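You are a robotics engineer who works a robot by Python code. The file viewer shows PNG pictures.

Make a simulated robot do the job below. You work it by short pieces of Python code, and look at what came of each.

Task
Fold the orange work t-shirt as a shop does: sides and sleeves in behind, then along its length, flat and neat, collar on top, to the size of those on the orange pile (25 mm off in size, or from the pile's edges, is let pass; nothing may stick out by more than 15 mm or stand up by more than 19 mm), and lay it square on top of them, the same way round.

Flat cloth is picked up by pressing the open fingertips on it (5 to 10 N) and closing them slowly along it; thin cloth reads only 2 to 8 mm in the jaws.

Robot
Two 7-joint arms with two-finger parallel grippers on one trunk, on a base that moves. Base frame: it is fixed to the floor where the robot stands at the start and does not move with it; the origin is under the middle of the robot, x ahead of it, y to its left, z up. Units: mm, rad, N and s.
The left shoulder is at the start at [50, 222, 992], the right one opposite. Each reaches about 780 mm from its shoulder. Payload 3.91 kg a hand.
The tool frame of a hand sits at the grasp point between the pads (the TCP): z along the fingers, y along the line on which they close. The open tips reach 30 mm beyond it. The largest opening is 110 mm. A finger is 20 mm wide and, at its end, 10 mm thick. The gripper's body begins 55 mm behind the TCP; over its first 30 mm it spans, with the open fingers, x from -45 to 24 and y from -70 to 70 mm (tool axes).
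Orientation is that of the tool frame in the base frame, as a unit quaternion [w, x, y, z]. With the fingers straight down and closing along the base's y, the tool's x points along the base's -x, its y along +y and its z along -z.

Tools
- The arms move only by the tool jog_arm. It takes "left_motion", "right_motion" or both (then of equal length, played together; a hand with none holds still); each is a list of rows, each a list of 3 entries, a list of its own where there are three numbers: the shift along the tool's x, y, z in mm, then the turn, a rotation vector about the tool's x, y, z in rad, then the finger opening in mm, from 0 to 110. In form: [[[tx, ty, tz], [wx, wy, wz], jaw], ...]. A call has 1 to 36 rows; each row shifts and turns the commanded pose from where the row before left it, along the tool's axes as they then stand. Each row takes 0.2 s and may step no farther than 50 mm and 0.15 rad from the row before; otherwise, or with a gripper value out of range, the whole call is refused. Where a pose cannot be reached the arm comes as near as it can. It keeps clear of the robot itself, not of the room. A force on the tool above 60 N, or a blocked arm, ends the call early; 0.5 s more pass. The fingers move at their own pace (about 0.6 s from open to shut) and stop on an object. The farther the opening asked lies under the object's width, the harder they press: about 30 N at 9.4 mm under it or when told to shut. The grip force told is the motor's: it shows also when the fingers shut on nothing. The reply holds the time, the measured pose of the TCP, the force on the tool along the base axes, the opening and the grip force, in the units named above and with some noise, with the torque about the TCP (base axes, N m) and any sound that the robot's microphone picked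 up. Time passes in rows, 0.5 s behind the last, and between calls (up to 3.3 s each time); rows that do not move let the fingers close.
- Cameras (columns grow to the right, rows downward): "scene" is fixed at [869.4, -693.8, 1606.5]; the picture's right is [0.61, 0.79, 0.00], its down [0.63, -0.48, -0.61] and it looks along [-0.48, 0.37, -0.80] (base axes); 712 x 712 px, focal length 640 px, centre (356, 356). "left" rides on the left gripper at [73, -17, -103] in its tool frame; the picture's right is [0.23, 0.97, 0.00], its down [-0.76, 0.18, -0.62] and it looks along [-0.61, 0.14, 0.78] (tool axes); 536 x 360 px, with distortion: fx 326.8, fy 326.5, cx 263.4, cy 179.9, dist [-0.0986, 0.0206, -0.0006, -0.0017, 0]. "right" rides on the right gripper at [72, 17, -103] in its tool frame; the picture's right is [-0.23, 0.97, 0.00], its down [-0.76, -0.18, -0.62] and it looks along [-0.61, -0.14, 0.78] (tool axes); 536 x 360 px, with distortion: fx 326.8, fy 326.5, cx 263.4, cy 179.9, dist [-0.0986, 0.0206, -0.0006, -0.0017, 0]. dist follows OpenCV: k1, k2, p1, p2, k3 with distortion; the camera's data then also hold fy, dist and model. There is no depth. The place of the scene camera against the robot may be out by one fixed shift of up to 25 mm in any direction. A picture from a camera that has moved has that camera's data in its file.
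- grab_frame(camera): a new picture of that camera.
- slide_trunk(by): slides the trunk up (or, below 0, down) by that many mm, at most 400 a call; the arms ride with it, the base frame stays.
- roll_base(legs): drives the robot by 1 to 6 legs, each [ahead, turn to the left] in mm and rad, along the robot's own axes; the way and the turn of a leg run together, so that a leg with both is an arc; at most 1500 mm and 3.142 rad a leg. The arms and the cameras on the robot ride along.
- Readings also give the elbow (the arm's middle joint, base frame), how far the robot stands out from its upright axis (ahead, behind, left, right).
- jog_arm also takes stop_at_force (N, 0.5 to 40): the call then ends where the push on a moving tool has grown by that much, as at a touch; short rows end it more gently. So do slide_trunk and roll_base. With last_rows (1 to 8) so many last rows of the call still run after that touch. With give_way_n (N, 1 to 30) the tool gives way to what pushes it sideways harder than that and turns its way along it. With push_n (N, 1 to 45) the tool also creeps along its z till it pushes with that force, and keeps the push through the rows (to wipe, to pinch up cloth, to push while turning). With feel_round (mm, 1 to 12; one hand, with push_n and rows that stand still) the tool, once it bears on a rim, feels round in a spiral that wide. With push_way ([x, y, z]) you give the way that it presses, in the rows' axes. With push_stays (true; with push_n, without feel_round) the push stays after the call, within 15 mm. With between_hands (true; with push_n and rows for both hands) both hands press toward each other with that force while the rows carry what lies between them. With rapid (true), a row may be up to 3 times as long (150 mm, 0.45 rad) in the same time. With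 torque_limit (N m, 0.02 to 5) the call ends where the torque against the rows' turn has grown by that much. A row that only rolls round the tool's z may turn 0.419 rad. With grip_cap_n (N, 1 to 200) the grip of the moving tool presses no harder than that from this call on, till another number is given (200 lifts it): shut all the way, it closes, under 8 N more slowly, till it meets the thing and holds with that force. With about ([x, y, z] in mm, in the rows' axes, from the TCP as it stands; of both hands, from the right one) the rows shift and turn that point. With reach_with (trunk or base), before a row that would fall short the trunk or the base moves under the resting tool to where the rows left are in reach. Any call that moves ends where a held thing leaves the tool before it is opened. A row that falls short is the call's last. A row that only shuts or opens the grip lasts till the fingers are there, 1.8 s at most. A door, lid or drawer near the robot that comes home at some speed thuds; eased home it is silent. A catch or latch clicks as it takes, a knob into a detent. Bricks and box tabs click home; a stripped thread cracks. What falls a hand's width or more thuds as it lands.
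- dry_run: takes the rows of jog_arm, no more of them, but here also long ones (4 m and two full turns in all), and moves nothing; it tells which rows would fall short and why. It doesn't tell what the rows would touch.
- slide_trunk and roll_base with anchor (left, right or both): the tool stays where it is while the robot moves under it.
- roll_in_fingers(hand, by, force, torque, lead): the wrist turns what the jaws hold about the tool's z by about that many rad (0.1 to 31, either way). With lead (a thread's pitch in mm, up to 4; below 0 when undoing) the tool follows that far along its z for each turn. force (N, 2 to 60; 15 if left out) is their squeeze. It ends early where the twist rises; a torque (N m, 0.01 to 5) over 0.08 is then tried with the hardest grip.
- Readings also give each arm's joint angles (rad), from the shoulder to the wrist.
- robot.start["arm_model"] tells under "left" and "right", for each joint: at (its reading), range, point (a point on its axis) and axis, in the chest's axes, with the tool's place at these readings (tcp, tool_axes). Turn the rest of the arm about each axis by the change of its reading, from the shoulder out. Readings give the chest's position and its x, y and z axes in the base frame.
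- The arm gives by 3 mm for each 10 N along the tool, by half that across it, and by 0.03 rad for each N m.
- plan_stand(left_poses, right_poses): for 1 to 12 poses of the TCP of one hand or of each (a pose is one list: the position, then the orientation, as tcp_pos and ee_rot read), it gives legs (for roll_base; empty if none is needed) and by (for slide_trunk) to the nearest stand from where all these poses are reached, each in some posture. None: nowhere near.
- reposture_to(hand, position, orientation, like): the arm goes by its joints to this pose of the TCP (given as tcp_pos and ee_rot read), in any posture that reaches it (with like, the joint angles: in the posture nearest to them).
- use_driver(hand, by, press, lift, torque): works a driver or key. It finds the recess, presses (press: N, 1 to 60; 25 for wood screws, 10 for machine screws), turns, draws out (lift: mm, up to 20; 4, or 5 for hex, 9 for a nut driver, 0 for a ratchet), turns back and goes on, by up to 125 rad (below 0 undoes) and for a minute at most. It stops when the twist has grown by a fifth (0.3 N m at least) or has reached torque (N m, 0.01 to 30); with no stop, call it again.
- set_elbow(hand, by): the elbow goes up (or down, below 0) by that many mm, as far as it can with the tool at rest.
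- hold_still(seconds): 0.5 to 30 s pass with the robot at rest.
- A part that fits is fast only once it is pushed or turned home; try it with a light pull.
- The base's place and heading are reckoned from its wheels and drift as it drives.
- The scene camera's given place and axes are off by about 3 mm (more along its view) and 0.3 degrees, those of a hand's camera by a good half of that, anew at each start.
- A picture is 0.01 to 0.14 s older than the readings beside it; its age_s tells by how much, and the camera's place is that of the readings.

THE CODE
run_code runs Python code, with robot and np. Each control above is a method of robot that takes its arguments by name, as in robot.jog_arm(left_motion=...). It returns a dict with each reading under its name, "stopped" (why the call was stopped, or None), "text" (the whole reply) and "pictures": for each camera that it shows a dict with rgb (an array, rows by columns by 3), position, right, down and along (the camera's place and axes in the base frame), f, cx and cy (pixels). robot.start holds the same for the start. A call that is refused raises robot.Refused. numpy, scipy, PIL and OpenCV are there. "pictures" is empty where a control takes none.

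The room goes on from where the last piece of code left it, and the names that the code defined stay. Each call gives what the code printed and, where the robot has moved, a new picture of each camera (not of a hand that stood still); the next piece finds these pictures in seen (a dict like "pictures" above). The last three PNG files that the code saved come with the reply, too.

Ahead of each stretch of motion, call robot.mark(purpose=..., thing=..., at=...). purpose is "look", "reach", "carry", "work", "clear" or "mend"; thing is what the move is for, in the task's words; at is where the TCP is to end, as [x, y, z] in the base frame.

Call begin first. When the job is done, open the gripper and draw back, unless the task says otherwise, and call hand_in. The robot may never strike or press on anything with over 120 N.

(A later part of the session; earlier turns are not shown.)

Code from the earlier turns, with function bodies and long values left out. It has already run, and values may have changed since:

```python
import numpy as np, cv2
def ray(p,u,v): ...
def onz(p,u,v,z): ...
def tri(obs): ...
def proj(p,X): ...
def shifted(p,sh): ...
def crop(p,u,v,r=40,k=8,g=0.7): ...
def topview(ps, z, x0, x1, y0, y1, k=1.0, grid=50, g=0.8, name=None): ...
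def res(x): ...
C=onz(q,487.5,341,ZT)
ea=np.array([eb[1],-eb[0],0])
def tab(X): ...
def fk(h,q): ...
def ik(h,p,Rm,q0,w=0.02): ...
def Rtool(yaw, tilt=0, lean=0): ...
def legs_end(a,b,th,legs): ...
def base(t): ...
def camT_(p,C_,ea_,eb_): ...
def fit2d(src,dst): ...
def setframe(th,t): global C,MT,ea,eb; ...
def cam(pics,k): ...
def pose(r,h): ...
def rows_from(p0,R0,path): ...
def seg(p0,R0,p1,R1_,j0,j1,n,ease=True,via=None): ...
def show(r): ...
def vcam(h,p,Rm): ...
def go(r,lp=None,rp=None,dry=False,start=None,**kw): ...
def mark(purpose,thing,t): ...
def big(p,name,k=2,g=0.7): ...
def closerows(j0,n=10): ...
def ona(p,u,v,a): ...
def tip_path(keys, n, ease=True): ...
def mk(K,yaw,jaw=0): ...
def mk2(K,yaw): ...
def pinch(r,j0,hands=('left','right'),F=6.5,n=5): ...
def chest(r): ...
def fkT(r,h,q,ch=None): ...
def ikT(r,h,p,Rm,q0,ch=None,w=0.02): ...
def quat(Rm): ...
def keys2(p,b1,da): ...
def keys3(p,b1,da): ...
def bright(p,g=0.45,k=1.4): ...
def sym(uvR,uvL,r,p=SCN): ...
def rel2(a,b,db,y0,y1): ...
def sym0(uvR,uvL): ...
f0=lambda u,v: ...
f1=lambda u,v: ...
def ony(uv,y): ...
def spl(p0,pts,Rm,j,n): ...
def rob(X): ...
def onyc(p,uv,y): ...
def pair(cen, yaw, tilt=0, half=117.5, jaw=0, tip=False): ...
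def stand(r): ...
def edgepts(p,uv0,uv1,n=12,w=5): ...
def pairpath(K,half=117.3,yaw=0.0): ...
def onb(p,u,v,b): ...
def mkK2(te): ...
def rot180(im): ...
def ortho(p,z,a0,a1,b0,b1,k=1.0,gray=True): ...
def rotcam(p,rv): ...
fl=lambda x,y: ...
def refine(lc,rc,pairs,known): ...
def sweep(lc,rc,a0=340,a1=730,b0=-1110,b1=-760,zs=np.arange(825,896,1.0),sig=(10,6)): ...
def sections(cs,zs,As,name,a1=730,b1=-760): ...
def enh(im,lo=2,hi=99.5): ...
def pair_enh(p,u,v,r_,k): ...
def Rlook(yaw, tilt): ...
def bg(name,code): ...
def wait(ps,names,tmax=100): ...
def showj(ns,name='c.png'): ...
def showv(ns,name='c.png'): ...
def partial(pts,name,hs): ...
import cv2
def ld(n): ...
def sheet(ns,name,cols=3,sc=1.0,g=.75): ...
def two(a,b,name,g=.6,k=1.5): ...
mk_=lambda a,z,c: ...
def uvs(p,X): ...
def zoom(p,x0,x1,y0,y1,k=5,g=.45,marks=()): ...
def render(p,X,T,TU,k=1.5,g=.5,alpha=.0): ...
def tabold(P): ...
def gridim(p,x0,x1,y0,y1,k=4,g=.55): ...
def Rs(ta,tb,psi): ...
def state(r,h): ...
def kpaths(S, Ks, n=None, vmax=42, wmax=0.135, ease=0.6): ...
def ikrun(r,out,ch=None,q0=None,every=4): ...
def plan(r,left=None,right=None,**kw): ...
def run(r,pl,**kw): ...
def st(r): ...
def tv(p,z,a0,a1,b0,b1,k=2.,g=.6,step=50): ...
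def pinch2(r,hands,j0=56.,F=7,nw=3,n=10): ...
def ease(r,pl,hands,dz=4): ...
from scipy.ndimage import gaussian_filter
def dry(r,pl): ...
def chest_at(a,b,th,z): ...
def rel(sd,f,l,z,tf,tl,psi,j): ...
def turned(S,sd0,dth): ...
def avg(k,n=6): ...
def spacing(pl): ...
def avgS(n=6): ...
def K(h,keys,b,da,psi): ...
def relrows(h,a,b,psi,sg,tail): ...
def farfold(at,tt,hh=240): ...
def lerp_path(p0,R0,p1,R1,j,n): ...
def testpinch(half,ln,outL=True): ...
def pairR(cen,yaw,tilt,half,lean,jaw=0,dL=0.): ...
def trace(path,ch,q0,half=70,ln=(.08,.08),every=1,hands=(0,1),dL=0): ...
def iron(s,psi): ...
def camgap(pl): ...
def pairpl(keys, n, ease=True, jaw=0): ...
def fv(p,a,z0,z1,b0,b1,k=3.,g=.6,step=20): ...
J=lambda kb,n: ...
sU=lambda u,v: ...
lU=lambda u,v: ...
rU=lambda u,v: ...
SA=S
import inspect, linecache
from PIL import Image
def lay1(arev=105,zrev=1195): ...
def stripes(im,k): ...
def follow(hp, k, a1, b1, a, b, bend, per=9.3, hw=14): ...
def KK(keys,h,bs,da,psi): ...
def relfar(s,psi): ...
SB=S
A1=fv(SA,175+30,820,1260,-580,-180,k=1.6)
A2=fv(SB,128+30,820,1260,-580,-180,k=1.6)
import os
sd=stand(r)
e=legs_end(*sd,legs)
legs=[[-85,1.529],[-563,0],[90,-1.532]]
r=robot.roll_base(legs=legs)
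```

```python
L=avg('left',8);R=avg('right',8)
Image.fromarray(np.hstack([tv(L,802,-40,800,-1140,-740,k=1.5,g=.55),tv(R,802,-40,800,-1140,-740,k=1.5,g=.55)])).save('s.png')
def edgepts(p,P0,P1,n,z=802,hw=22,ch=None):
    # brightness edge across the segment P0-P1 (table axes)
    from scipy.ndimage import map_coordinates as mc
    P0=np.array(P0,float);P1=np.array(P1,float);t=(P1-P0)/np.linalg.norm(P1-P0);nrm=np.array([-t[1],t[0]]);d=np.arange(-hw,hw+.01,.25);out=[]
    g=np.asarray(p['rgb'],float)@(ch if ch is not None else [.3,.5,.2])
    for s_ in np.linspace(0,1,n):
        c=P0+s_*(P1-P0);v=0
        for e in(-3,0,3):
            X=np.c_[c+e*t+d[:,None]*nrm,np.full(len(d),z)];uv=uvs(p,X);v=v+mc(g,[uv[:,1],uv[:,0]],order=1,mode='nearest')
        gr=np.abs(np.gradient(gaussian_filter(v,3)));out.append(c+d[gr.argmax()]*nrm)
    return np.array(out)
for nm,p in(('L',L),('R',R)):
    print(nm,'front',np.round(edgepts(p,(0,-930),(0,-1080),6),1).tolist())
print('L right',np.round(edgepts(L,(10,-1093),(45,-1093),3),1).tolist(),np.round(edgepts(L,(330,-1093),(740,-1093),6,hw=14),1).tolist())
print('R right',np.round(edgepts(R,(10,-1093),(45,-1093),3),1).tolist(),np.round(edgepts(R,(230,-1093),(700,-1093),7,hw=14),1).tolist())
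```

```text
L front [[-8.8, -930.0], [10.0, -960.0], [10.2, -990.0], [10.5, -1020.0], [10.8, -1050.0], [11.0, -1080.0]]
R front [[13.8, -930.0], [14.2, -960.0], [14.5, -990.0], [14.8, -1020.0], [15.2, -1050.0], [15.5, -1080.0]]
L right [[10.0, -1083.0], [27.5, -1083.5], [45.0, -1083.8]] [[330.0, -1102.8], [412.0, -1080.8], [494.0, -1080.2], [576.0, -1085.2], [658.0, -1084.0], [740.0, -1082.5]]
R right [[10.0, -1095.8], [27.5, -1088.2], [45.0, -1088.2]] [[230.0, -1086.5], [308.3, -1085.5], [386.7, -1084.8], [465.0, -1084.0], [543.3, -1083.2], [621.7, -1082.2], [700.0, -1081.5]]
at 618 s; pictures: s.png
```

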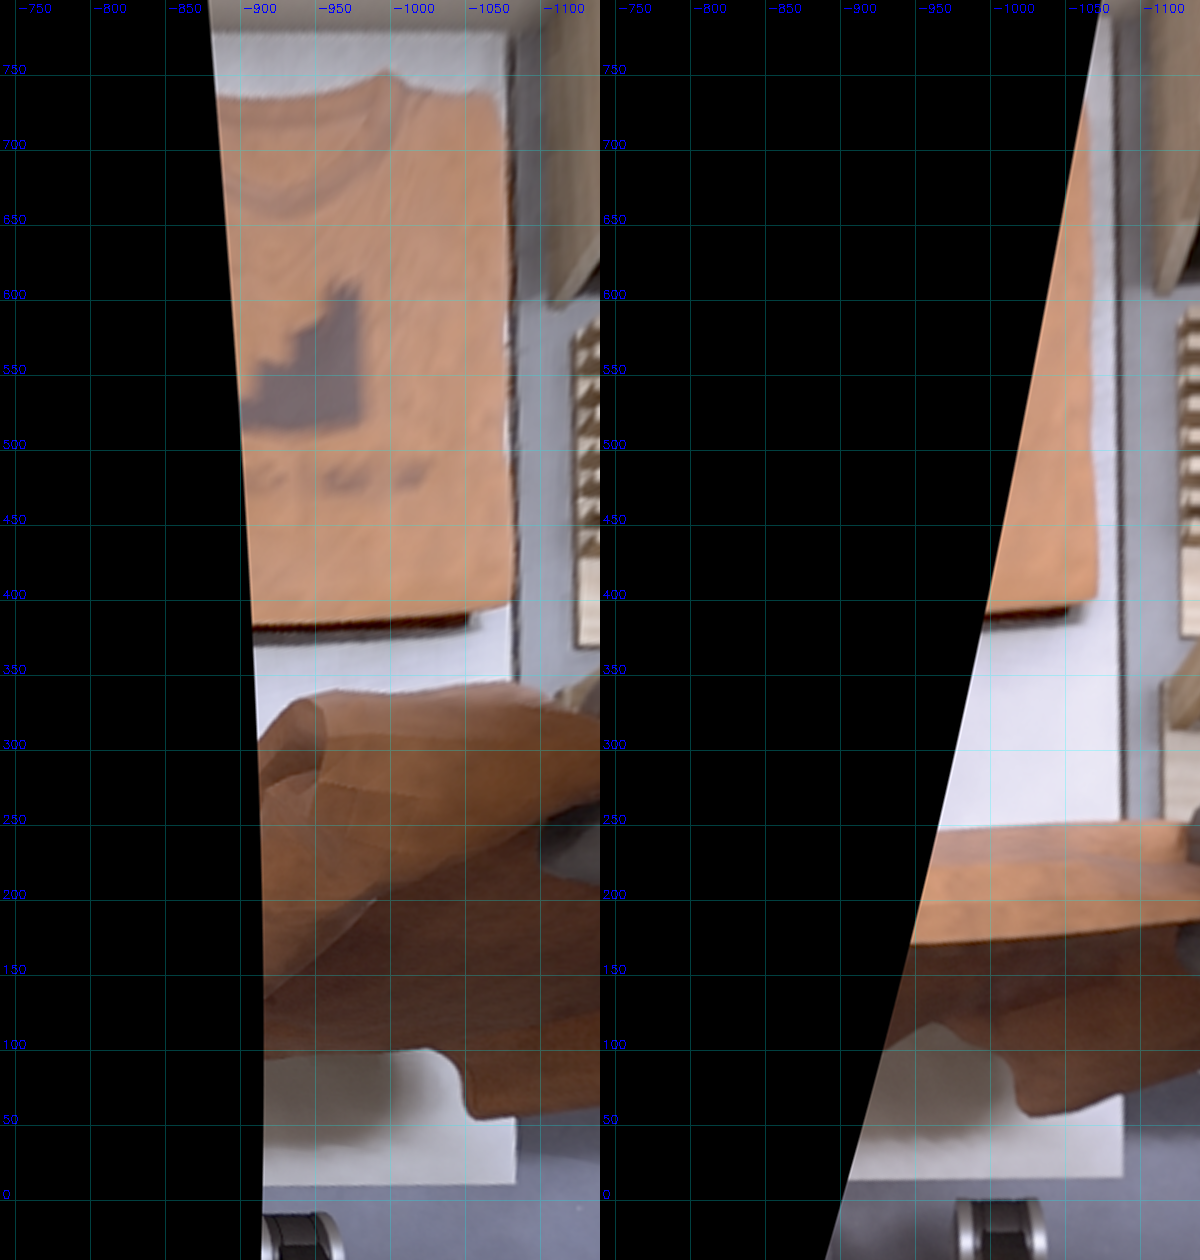

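```python
FR_old=(np.arctan2(ea[1],ea[0]),C.copy())
Pc=base([12.5,-1086,0]);thn=FR_old[0]+.010
setframe(thn,Pc[:2]+1093*np.array([-np.sin(thn),np.cos(thn)]));st(r)
L=avg('left',8);R=avg('right',8)
print('front',np.round(edgepts(L,(0,-980),(0,-1080),3),1).tolist(),np.round(edgepts(R,(0,-980),(0,-1080),3),1).tolist())
Image.fromarray(np.hstack([tv(L,836,320,780,-1120,-860,k=2.4,g=.55,step=20),tv(R,836,320,780,-1120,-860,k=2.4,g=.55,step=20)])).save('s.png')
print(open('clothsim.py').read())
```

```text
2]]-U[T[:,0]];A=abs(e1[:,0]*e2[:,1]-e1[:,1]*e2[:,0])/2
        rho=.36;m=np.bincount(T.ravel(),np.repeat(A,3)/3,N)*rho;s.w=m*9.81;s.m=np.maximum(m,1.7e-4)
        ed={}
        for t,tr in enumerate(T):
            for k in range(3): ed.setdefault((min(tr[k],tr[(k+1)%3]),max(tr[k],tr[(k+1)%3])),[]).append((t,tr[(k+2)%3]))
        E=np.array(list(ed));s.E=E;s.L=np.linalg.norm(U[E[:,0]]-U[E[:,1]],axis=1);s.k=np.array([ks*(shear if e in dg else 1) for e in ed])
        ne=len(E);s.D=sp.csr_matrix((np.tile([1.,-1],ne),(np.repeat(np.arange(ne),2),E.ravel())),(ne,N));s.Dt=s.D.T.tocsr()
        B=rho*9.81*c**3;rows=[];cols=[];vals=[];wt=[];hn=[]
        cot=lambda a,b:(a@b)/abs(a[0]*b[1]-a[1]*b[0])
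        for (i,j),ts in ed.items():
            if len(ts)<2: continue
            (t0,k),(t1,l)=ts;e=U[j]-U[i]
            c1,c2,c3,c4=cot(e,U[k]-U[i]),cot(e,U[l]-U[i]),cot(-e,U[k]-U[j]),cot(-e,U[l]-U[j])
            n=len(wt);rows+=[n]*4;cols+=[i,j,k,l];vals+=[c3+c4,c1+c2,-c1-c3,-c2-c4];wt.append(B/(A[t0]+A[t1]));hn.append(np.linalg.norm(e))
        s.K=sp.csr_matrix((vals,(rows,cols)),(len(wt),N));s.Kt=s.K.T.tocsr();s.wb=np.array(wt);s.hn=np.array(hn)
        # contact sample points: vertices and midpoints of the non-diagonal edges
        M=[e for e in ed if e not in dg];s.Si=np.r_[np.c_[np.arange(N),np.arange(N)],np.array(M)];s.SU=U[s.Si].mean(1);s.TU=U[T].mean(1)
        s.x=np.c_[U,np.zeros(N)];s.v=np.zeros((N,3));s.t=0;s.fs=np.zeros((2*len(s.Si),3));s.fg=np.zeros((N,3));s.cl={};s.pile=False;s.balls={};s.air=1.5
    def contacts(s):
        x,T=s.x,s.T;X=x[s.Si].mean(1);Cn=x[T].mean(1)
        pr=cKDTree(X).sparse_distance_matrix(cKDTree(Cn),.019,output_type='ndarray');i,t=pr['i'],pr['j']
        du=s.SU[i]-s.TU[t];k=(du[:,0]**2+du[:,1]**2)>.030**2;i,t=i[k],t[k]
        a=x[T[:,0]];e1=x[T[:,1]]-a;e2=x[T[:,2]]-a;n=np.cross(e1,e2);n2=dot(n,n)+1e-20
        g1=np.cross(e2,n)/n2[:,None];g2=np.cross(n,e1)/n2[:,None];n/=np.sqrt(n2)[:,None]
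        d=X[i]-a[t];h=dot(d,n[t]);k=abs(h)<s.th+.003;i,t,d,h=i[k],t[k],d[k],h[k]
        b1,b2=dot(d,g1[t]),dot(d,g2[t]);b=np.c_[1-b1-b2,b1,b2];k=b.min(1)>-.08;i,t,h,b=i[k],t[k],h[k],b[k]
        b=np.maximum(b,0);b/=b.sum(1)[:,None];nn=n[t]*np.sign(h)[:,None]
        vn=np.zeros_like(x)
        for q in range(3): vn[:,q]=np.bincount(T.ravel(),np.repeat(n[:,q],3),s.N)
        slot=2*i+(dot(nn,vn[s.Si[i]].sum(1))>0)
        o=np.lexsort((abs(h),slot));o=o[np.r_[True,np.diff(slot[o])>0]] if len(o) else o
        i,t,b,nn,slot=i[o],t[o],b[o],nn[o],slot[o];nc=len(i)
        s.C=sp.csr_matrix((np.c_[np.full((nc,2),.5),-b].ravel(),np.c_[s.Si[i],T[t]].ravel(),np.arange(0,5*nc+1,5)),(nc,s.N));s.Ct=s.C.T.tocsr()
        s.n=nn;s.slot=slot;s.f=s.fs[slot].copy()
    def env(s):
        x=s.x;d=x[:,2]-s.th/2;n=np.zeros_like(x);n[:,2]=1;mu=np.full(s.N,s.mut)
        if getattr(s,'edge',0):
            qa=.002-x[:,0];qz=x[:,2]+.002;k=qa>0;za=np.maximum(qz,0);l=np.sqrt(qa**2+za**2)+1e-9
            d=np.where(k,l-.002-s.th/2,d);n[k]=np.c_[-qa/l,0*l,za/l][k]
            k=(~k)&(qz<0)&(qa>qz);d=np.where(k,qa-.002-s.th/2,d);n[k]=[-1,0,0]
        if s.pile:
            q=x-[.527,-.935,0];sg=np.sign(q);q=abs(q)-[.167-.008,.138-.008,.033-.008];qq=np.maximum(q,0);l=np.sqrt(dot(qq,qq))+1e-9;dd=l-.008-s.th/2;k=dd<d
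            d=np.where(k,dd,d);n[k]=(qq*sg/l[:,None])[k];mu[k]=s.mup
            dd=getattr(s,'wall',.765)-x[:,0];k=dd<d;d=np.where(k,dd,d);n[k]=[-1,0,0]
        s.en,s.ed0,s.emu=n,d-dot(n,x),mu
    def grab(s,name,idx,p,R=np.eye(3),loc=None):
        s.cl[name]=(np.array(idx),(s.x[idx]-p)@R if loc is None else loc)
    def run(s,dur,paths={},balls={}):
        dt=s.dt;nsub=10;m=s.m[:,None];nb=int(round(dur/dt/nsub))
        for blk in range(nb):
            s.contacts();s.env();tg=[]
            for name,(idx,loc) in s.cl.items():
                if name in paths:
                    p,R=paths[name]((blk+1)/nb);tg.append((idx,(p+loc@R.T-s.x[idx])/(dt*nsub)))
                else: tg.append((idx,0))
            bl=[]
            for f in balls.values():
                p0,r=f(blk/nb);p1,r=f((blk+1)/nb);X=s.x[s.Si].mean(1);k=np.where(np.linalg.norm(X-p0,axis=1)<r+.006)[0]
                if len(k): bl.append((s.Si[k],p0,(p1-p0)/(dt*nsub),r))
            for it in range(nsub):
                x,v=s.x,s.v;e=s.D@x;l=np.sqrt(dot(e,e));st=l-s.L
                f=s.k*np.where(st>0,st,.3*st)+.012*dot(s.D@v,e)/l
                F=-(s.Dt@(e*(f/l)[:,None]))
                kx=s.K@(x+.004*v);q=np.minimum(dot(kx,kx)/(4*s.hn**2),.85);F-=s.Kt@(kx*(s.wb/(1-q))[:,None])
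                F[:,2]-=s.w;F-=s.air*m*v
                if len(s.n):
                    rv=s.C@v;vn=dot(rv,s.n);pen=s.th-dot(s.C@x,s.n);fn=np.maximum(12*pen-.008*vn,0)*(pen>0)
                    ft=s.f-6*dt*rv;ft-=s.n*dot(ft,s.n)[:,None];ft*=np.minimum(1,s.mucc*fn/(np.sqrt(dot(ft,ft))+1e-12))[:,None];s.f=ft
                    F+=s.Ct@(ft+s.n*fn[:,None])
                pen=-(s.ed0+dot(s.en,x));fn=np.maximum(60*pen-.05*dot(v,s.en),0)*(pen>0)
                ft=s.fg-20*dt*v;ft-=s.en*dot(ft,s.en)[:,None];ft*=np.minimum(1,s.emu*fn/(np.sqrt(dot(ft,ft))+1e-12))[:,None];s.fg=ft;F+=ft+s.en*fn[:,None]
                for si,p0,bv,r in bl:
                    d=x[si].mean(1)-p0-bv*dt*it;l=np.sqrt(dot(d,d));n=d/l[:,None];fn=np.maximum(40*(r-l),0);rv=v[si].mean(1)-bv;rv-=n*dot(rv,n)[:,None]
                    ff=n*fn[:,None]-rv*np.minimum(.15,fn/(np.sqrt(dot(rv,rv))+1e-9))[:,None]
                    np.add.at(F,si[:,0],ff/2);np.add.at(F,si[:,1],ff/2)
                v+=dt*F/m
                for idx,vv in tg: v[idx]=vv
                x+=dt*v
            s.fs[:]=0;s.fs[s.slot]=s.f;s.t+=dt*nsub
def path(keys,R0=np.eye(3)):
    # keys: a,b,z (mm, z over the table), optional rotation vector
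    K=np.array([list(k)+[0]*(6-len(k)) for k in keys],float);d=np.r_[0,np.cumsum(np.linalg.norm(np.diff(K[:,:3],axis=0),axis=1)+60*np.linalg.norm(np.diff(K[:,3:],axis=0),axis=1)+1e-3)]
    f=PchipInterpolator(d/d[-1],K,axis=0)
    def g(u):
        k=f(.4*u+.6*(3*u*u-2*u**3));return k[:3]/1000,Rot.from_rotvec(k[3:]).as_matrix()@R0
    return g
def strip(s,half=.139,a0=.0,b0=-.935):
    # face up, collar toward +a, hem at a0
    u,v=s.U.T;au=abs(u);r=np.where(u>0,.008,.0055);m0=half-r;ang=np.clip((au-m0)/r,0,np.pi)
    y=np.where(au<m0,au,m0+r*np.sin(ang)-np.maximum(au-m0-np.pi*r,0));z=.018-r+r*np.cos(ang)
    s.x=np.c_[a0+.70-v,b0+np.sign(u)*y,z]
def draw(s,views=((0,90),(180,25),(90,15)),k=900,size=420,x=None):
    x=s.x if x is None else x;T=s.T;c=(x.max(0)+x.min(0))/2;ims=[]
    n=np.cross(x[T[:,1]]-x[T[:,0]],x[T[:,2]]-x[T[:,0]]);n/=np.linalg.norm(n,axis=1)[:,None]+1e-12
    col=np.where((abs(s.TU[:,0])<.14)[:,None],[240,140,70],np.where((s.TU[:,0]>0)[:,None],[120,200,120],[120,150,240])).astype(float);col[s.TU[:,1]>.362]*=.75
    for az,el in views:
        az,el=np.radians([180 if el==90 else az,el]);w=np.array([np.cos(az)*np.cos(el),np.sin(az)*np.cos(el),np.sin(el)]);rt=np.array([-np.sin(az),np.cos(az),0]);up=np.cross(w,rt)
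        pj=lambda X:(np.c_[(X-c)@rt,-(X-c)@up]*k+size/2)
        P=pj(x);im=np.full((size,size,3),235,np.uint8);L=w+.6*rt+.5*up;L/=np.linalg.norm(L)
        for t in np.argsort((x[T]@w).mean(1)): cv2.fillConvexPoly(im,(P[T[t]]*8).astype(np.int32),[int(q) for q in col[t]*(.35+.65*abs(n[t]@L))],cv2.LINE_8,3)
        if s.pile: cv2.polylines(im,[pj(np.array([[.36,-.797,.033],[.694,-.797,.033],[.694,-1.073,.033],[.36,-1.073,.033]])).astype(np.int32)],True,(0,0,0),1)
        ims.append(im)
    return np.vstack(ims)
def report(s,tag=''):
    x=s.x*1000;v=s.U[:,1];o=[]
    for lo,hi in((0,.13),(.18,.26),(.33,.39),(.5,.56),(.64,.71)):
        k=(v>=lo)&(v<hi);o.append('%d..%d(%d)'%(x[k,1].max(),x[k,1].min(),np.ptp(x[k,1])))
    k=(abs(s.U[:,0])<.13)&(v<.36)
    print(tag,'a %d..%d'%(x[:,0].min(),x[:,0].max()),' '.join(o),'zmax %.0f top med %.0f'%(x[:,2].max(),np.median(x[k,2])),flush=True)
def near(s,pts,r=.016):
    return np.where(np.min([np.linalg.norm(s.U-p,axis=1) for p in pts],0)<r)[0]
at 618 s; pictures: s.png
```

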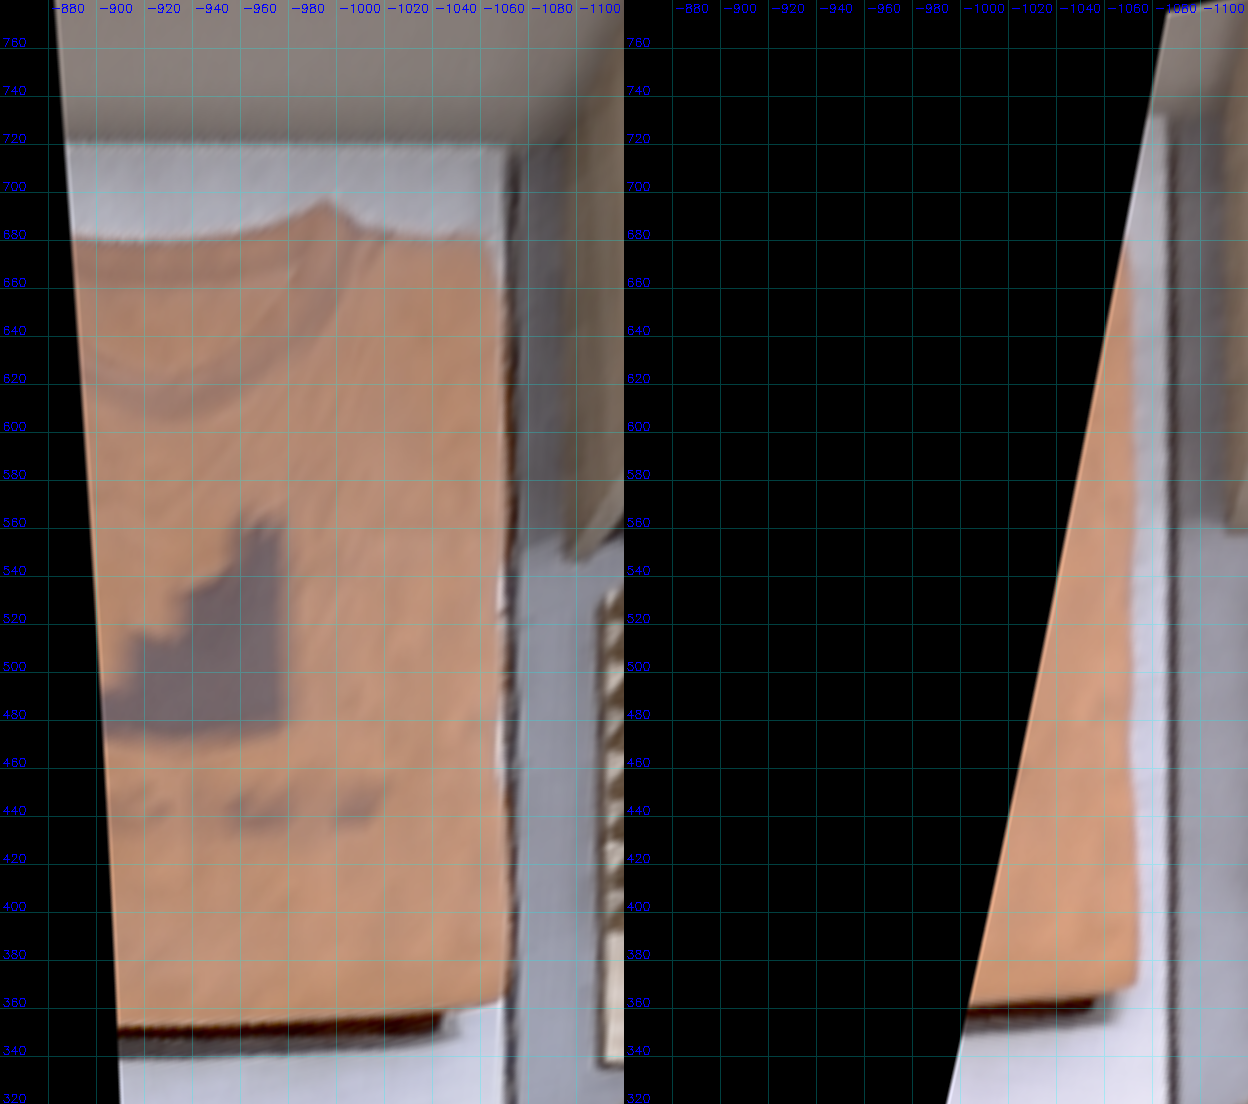

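```python
sd=stand(r);print(sd)
r=robot.roll_base(legs=[[float(-113-sd[0]),0]]);st(r);print(r['text'][:200])
L=avg('left',6);R=avg('right',6)
print('front',np.round(edgepts(L,(0,-1000),(0,-1080),3),1).tolist(),np.round(edgepts(R,(0,-1000),(0,-1080),3),1).tolist())
print('R right',np.round(edgepts(R,(380,-1093),(700,-1093),5,hw=10),1).tolist())
Image.fromarray(np.hstack([tv(L,836,320,780,-1120,-860,k=2.4,g=.55,step=20),tv(R,836,320,780,-1120,-860,k=2.4,g=.55,step=20)])).save('s.png')
```

```text
(np.float64(-238.77948974833978), np.float64(-932.1088875223478), np.float64(0.0007432927667415656))
left [ 233.6  -860.88 1195.71    0.32   -0.12    4.58    6.1 ] F [-2.1, -0.2, -0.8] grip 23.9 q [ 2.37  0.61 -1.59  2.   -1.09  1.52  2.86]
right [  232.77 -1003.82  1195.49     0.32     0.1     -1.56     6.7 ] F [0.8, 2.2, -1.0] grip 14.2 q [ 2.11  0.58 -1.29  2.01 -1.22  1.74 -0.06]
stand [-118.696 -929.459   -0.   ] chest z 1173.7 t 620.0 None
clock: 620.0
left_tcp_pos: [389.5, -989.1, 1224.0]
left_ee_rot: [0.159, 0.836, 0.522, 0.056]
left_force: [-2.1, -0.2, -0.8]
left_wrist_torque: [-0.21, -0.17, -0.09]
left_finger_gap: 6.1
left_finger_fo
front [[-0.2, -1000.0], [-0.2, -1040.0], [-0.5, -1080.0]] [[4.0, -1000.0], [3.8, -1040.0], [3.8, -1080.0]]
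R right [[380.0, -1095.5], [460.0, -1095.5], [540.0, -1095.5], [620.0, -1095.5], [700.0, -1095.5]]
at 621 s; pictures: scene, right, left, s.png
```

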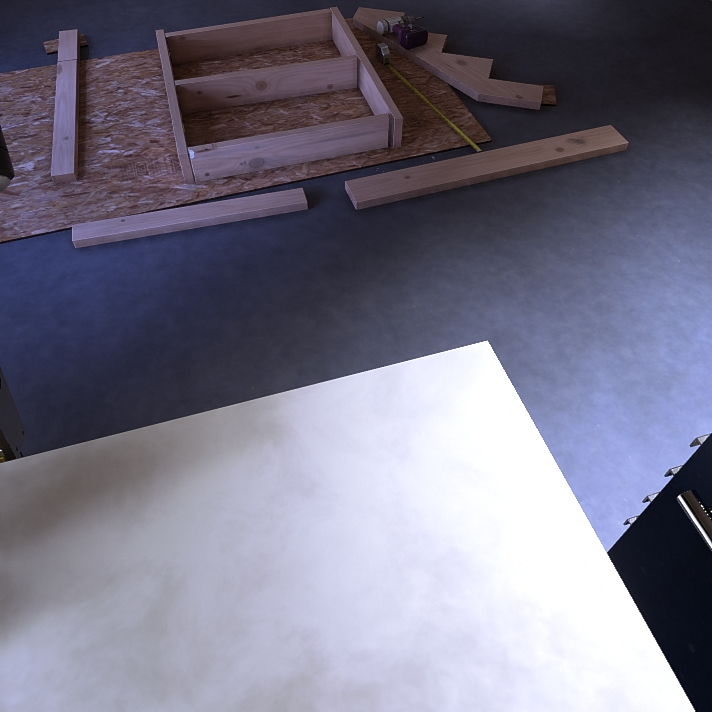

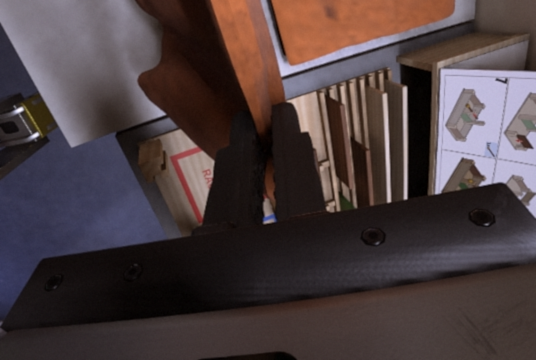

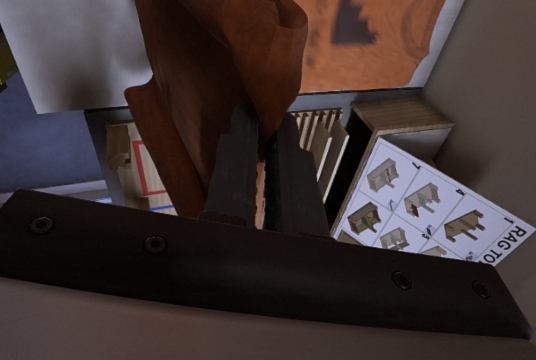

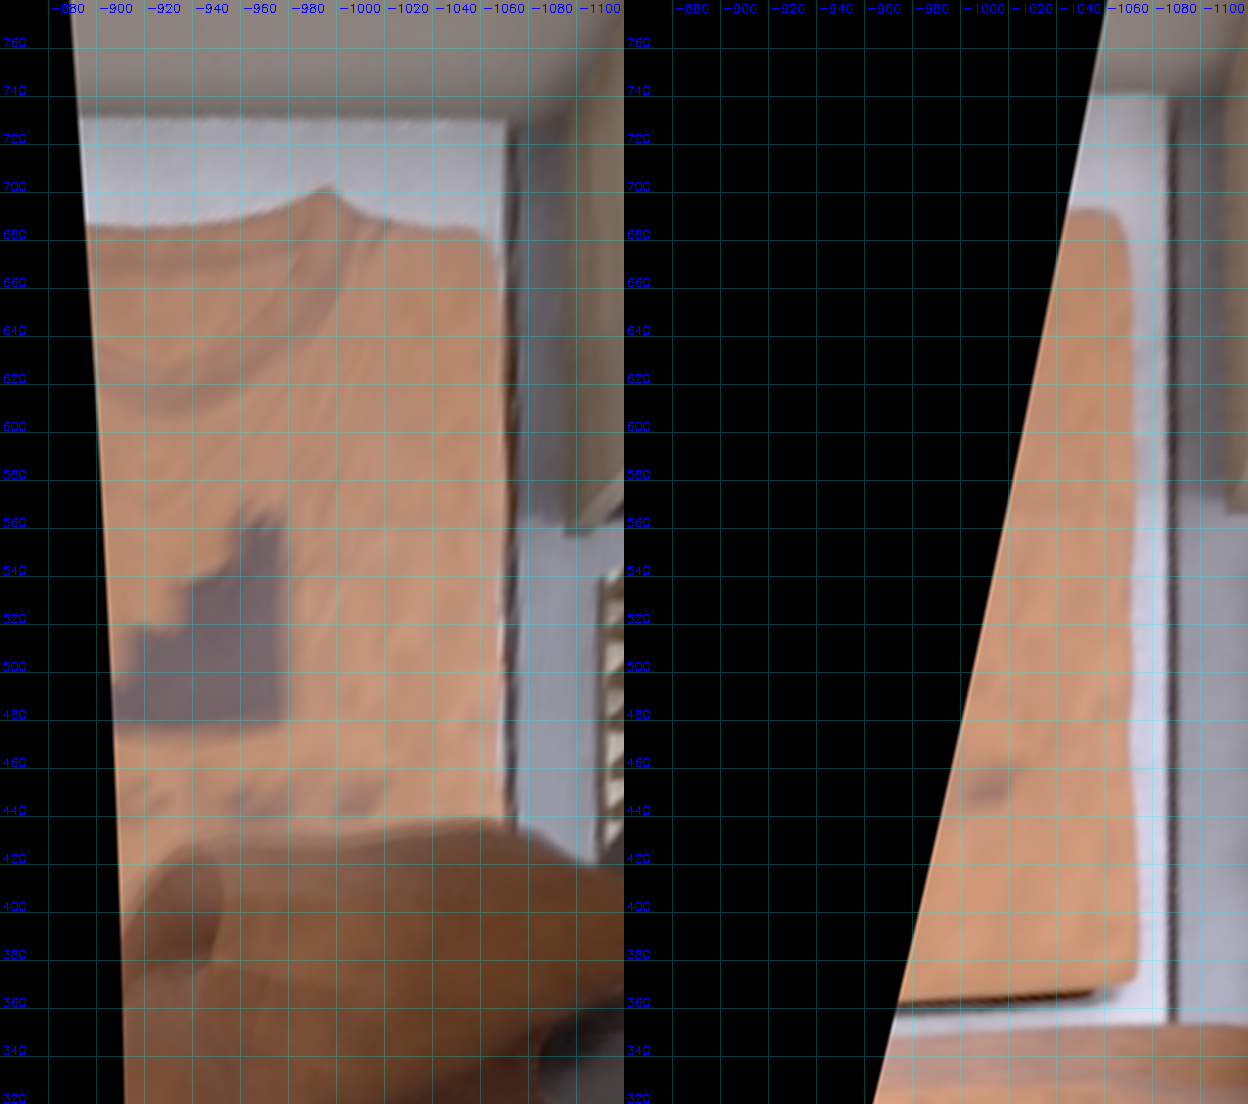

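```python
BP=-935.
cen=(state(r,'left')[:3]+state(r,'right')[:3])/2;print(cen,r['chest position'],tab(r['chest position']))
Kout=[(cen[0],cen[1],1196,.32,0,.12),(380,-934,1200,.6,0,.13),(520,BP,1198,.9,0,.15),(630,BP,1192,1.17,0,.15),(688,BP,1184,1.37,0,.15),(705,BP,1160,1.42,0,.15)]
Klay=[(705,BP,1160,1.42,0,.15),(706,BP,1111,1.42,0,.15),(680,BP,1105,1.3,0,.15),(640,BP,1095,1.18,0,.15),(574,BP,1058,1.0,0,.15),(508,BP,999,.85,0,.15),(439,BP,925,.72,0,.15),(400,BP,877,.66,0,.15),(378,BP,853,.62,0,.15)]
pl1=pairpl(Kout,26);pl2=pairpl(Klay,32)
q=ikrun(r,pl1[0]);ikrun(r,pl2[0],None,q);print(min(camgap(pl1)),min(camgap(pl2)))
d=go(r,pl1[0]['left'],pl1[0]['right'],dry=True)
both=({h:pl1[0][h]+pl2[0][h] for h in pl1[0]},pl2[1]);dry(r,both)
```

```text
[ 233.18537039 -932.35339753 1195.59931541] [43.8, -953.1, 1173.7] [-115.38283047 -931.21195952 1173.7       ]
left 26 rows, worst err 0.0 end q [ 1.71  0.06 -1.9   0.63 -2.6   0.42  2.85] min elbow 0.63 j5 -2.60..-1.12 j7 2.55..2.85
right 26 rows, worst err 0.0 end q [ 1.62  0.1  -1.62  0.65 -2.71  0.47 -0.32] min elbow 0.65 j5 -2.71..-1.25 j7 -0.54..-0.09
left 32 rows, worst err 0.0 end q [ 1.3   0.57 -1.74  1.91 -2.54  1.18  2.98] min elbow 0.61 j5 -2.82..-2.29 j7 2.79..2.98
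right 32 rows, worst err 0.0 end q [ 1.49  0.54 -1.98  1.92 -2.49  1.08  0.14] min elbow 0.63 j5 -2.84..-2.31 j7 -0.29..0.14
20 20
every row is in reach
every row is in reach
at 623 s; pictures: scene
```

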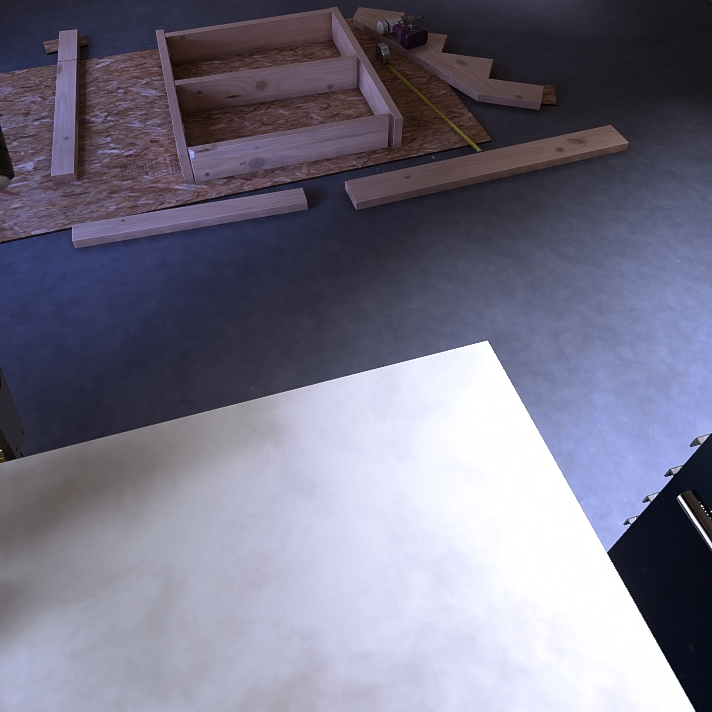

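```python
r=run(r,pl1);r=robot.hold_still(seconds=.8);st(r)
L=avg('left',4);R=avg('right',4)
Image.fromarray(np.vstack([cv2.resize(np.clip(255*(X['rgb']/150)**.6,0,255).astype(np.uint8),None,fx=1.8,fy=1.8,interpolation=cv2.INTER_CUBIC) for X in(L,R)])).save('s2.png')
```

```text
left [ 704.81 -863.4  1160.34    1.41   -0.17    4.46    5.8 ] F [-0.5, -1.5, 1.3] grip 23.1 q [ 1.7   0.07 -1.88  0.63 -2.6   0.42  2.83]
right [  704.82 -1006.89  1160.2      1.41     0.15    -1.48     6.4 ] F [-0.7, 3.9, -0.1] grip 13.6 q [ 1.62  0.1  -1.6   0.65 -2.71  0.47 -0.34]
stand [-118.19  -929.398   -0.   ] chest z 1173.9 t 629.7 None
at 630 s; pictures: scene, right, left, s2.png
```

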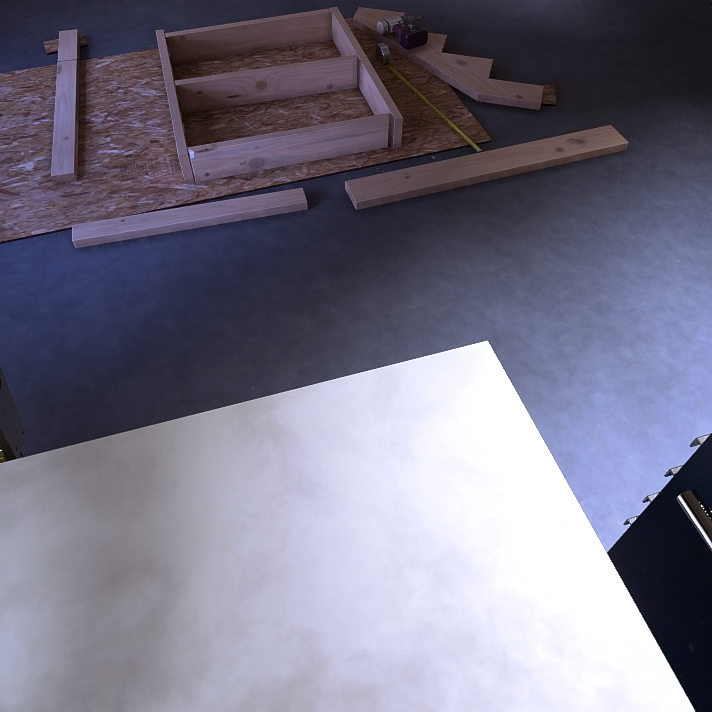

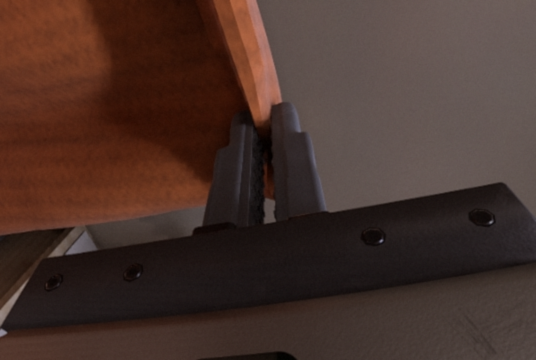

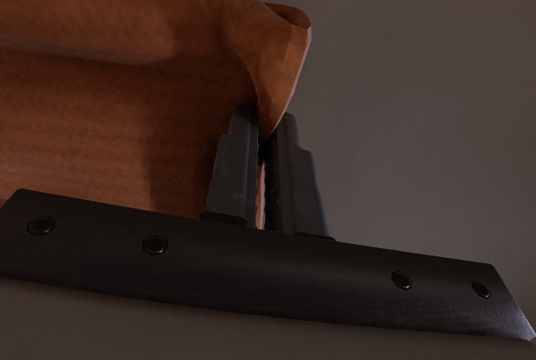

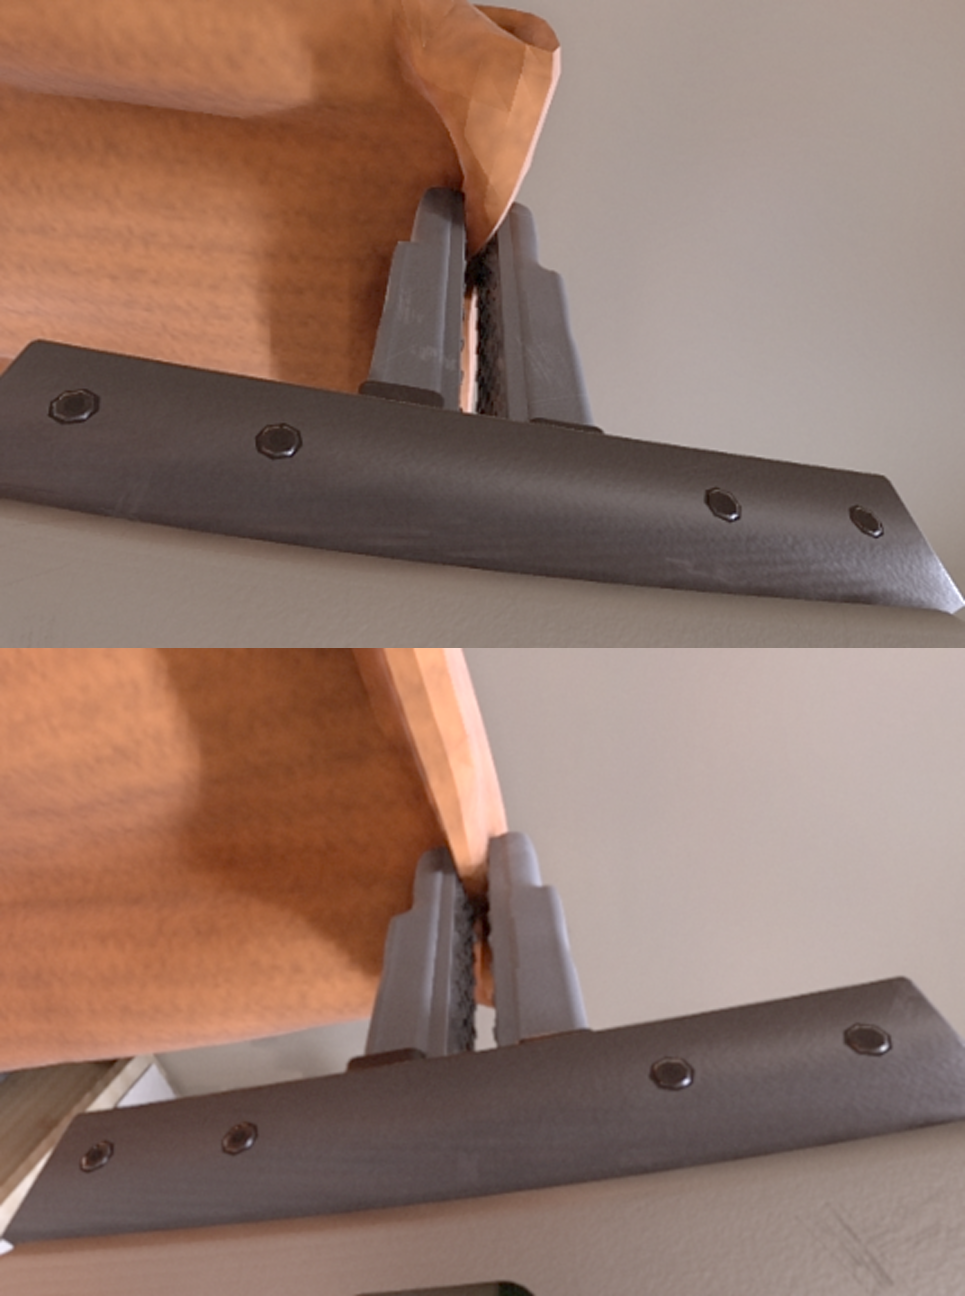

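```python
pl2=pairpl(Klay[:6],22);d=go(r,pl2[0]['left'],pl2[0]['right'],dry=True)
if 'every row' in d['text']:
    mark('carry','folded orange t-shirt (lay it on the orange pile)',(360,-1009,877))
    r=run(r,pl2);st(r)
    L=avg('left',4);R=avg('right',4)
    Image.fromarray(np.vstack([cv2.resize(np.clip(255*(X['rgb']/150)**.6,0,255).astype(np.uint8),None,fx=1.8,fy=1.8,interpolation=cv2.INTER_CUBIC) for X in(L,R)])).save('s2.png')
```

```text
every row is in reach
left [ 508.45 -863.42  999.      0.85   -0.13    4.51    5.8 ] F [0.2, 1.0, 0.0] grip 22.2 q [ 1.66  0.48 -1.79  1.64 -2.35  1.02  2.84]
right [  508.39 -1006.38   998.44     0.86     0.12    -1.52     6.1 ] F [0.7, 2.7, -0.9] grip 12.6 q [ 1.71  0.48 -1.87  1.64 -2.33  0.98 -0.11]
stand [-118.19  -929.398   -0.   ] chest z 1174.8 t 634.8 None
at 636 s; pictures: scene, right, left, s2.png
```

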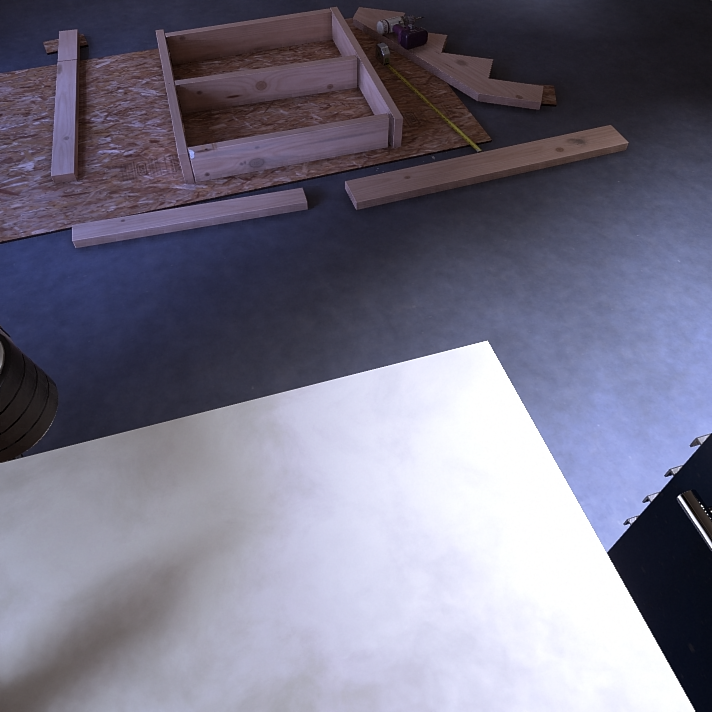

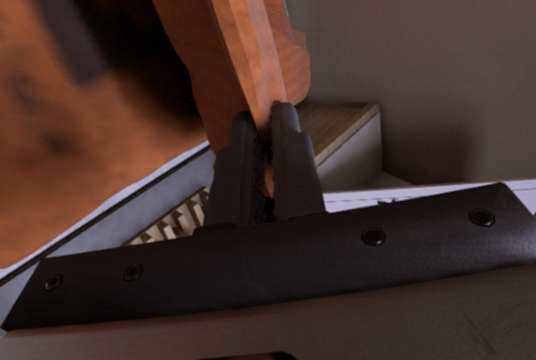

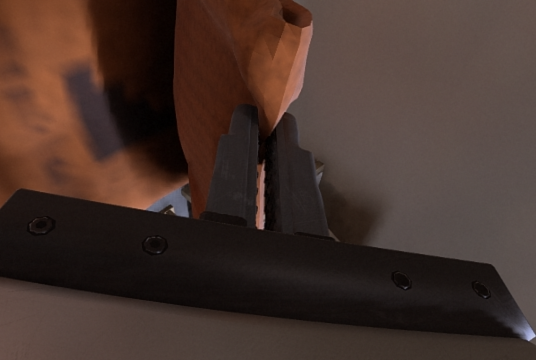

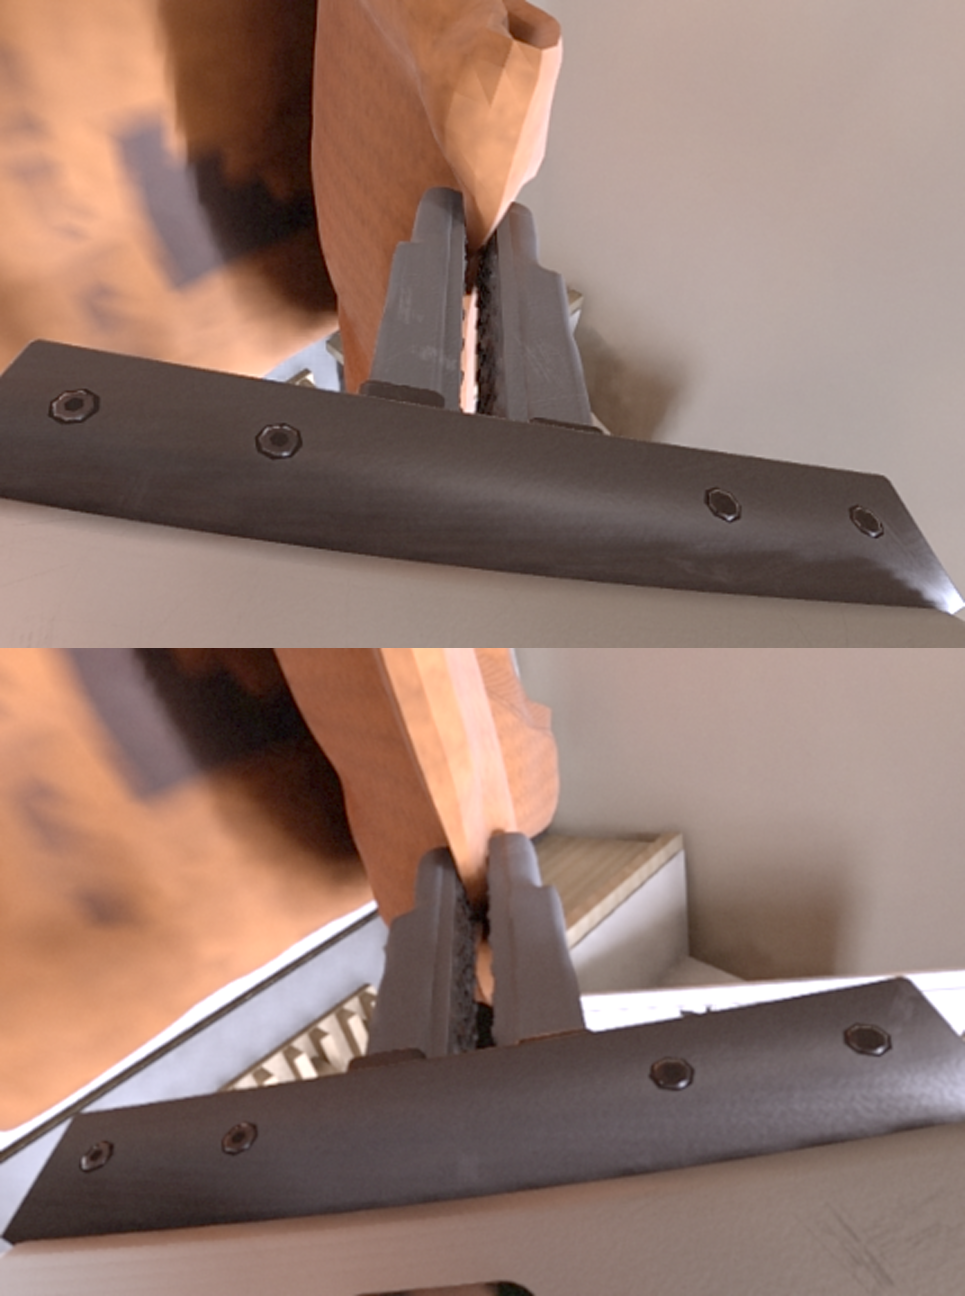

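```python
pl3=pairpl([(508,BP,999,.85,0,.15),(439,BP,925,.72,0,.17),(400,BP,879,.66,0,.19),(388,BP,866,.64,0,.19)],12);ikrun(r,pl3[0]);d=go(r,pl3[0]['left'],pl3[0]['right'],dry=True)
if 'every row' in d['text']:
    r=run(r,pl3);st(r)
    L=avg('left',4);R=avg('right',4)
    Image.fromarray(np.vstack([cv2.resize(np.clip(255*(X['rgb']/150)**.6,0,255).astype(np.uint8),None,fx=1.8,fy=1.8,interpolation=cv2.INTER_CUBIC) for X in(L,R)])).save('s2.png')
    Image.fromarray(np.hstack([tv(L,858,320,780,-1120,-780,k=1.8,g=.55,step=20),tv(R,858,320,780,-1120,-780,k=1.8,g=.55,step=20)])).save('s.png')
```

```text
left 12 rows, worst err 0.0 end q [ 1.39  0.56 -1.82  1.9  -2.51  1.14  2.98] min elbow 1.65 j5 -2.51..-2.34 j7 2.84..2.98
right 12 rows, worst err 0.0 end q [ 1.52  0.54 -1.97  1.91 -2.48  1.08  0.13] min elbow 1.66 j5 -2.48..-2.32 j7 -0.11..0.13
every row is in reach
left [ 387.91 -862.69  866.15    0.63   -0.12    4.48    5.5 ] F [-0.6, -3.0, 1.0] grip 22.5 q [ 1.27  0.57 -1.67  1.91 -2.54  1.21  2.88]
right [  387.46 -1007.43   866.32     0.63     0.11    -1.53     6.1 ] F [1.5, 3.1, 0.1] grip 12.7 q [ 1.52  0.55 -1.96  1.92 -2.47  1.08  0.11]
stand [-118.19  -929.398   -0.   ] chest z 1173.1 t 638.4 None
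at 639 s; pictures: scene, right, left, s2.png, s.png
```

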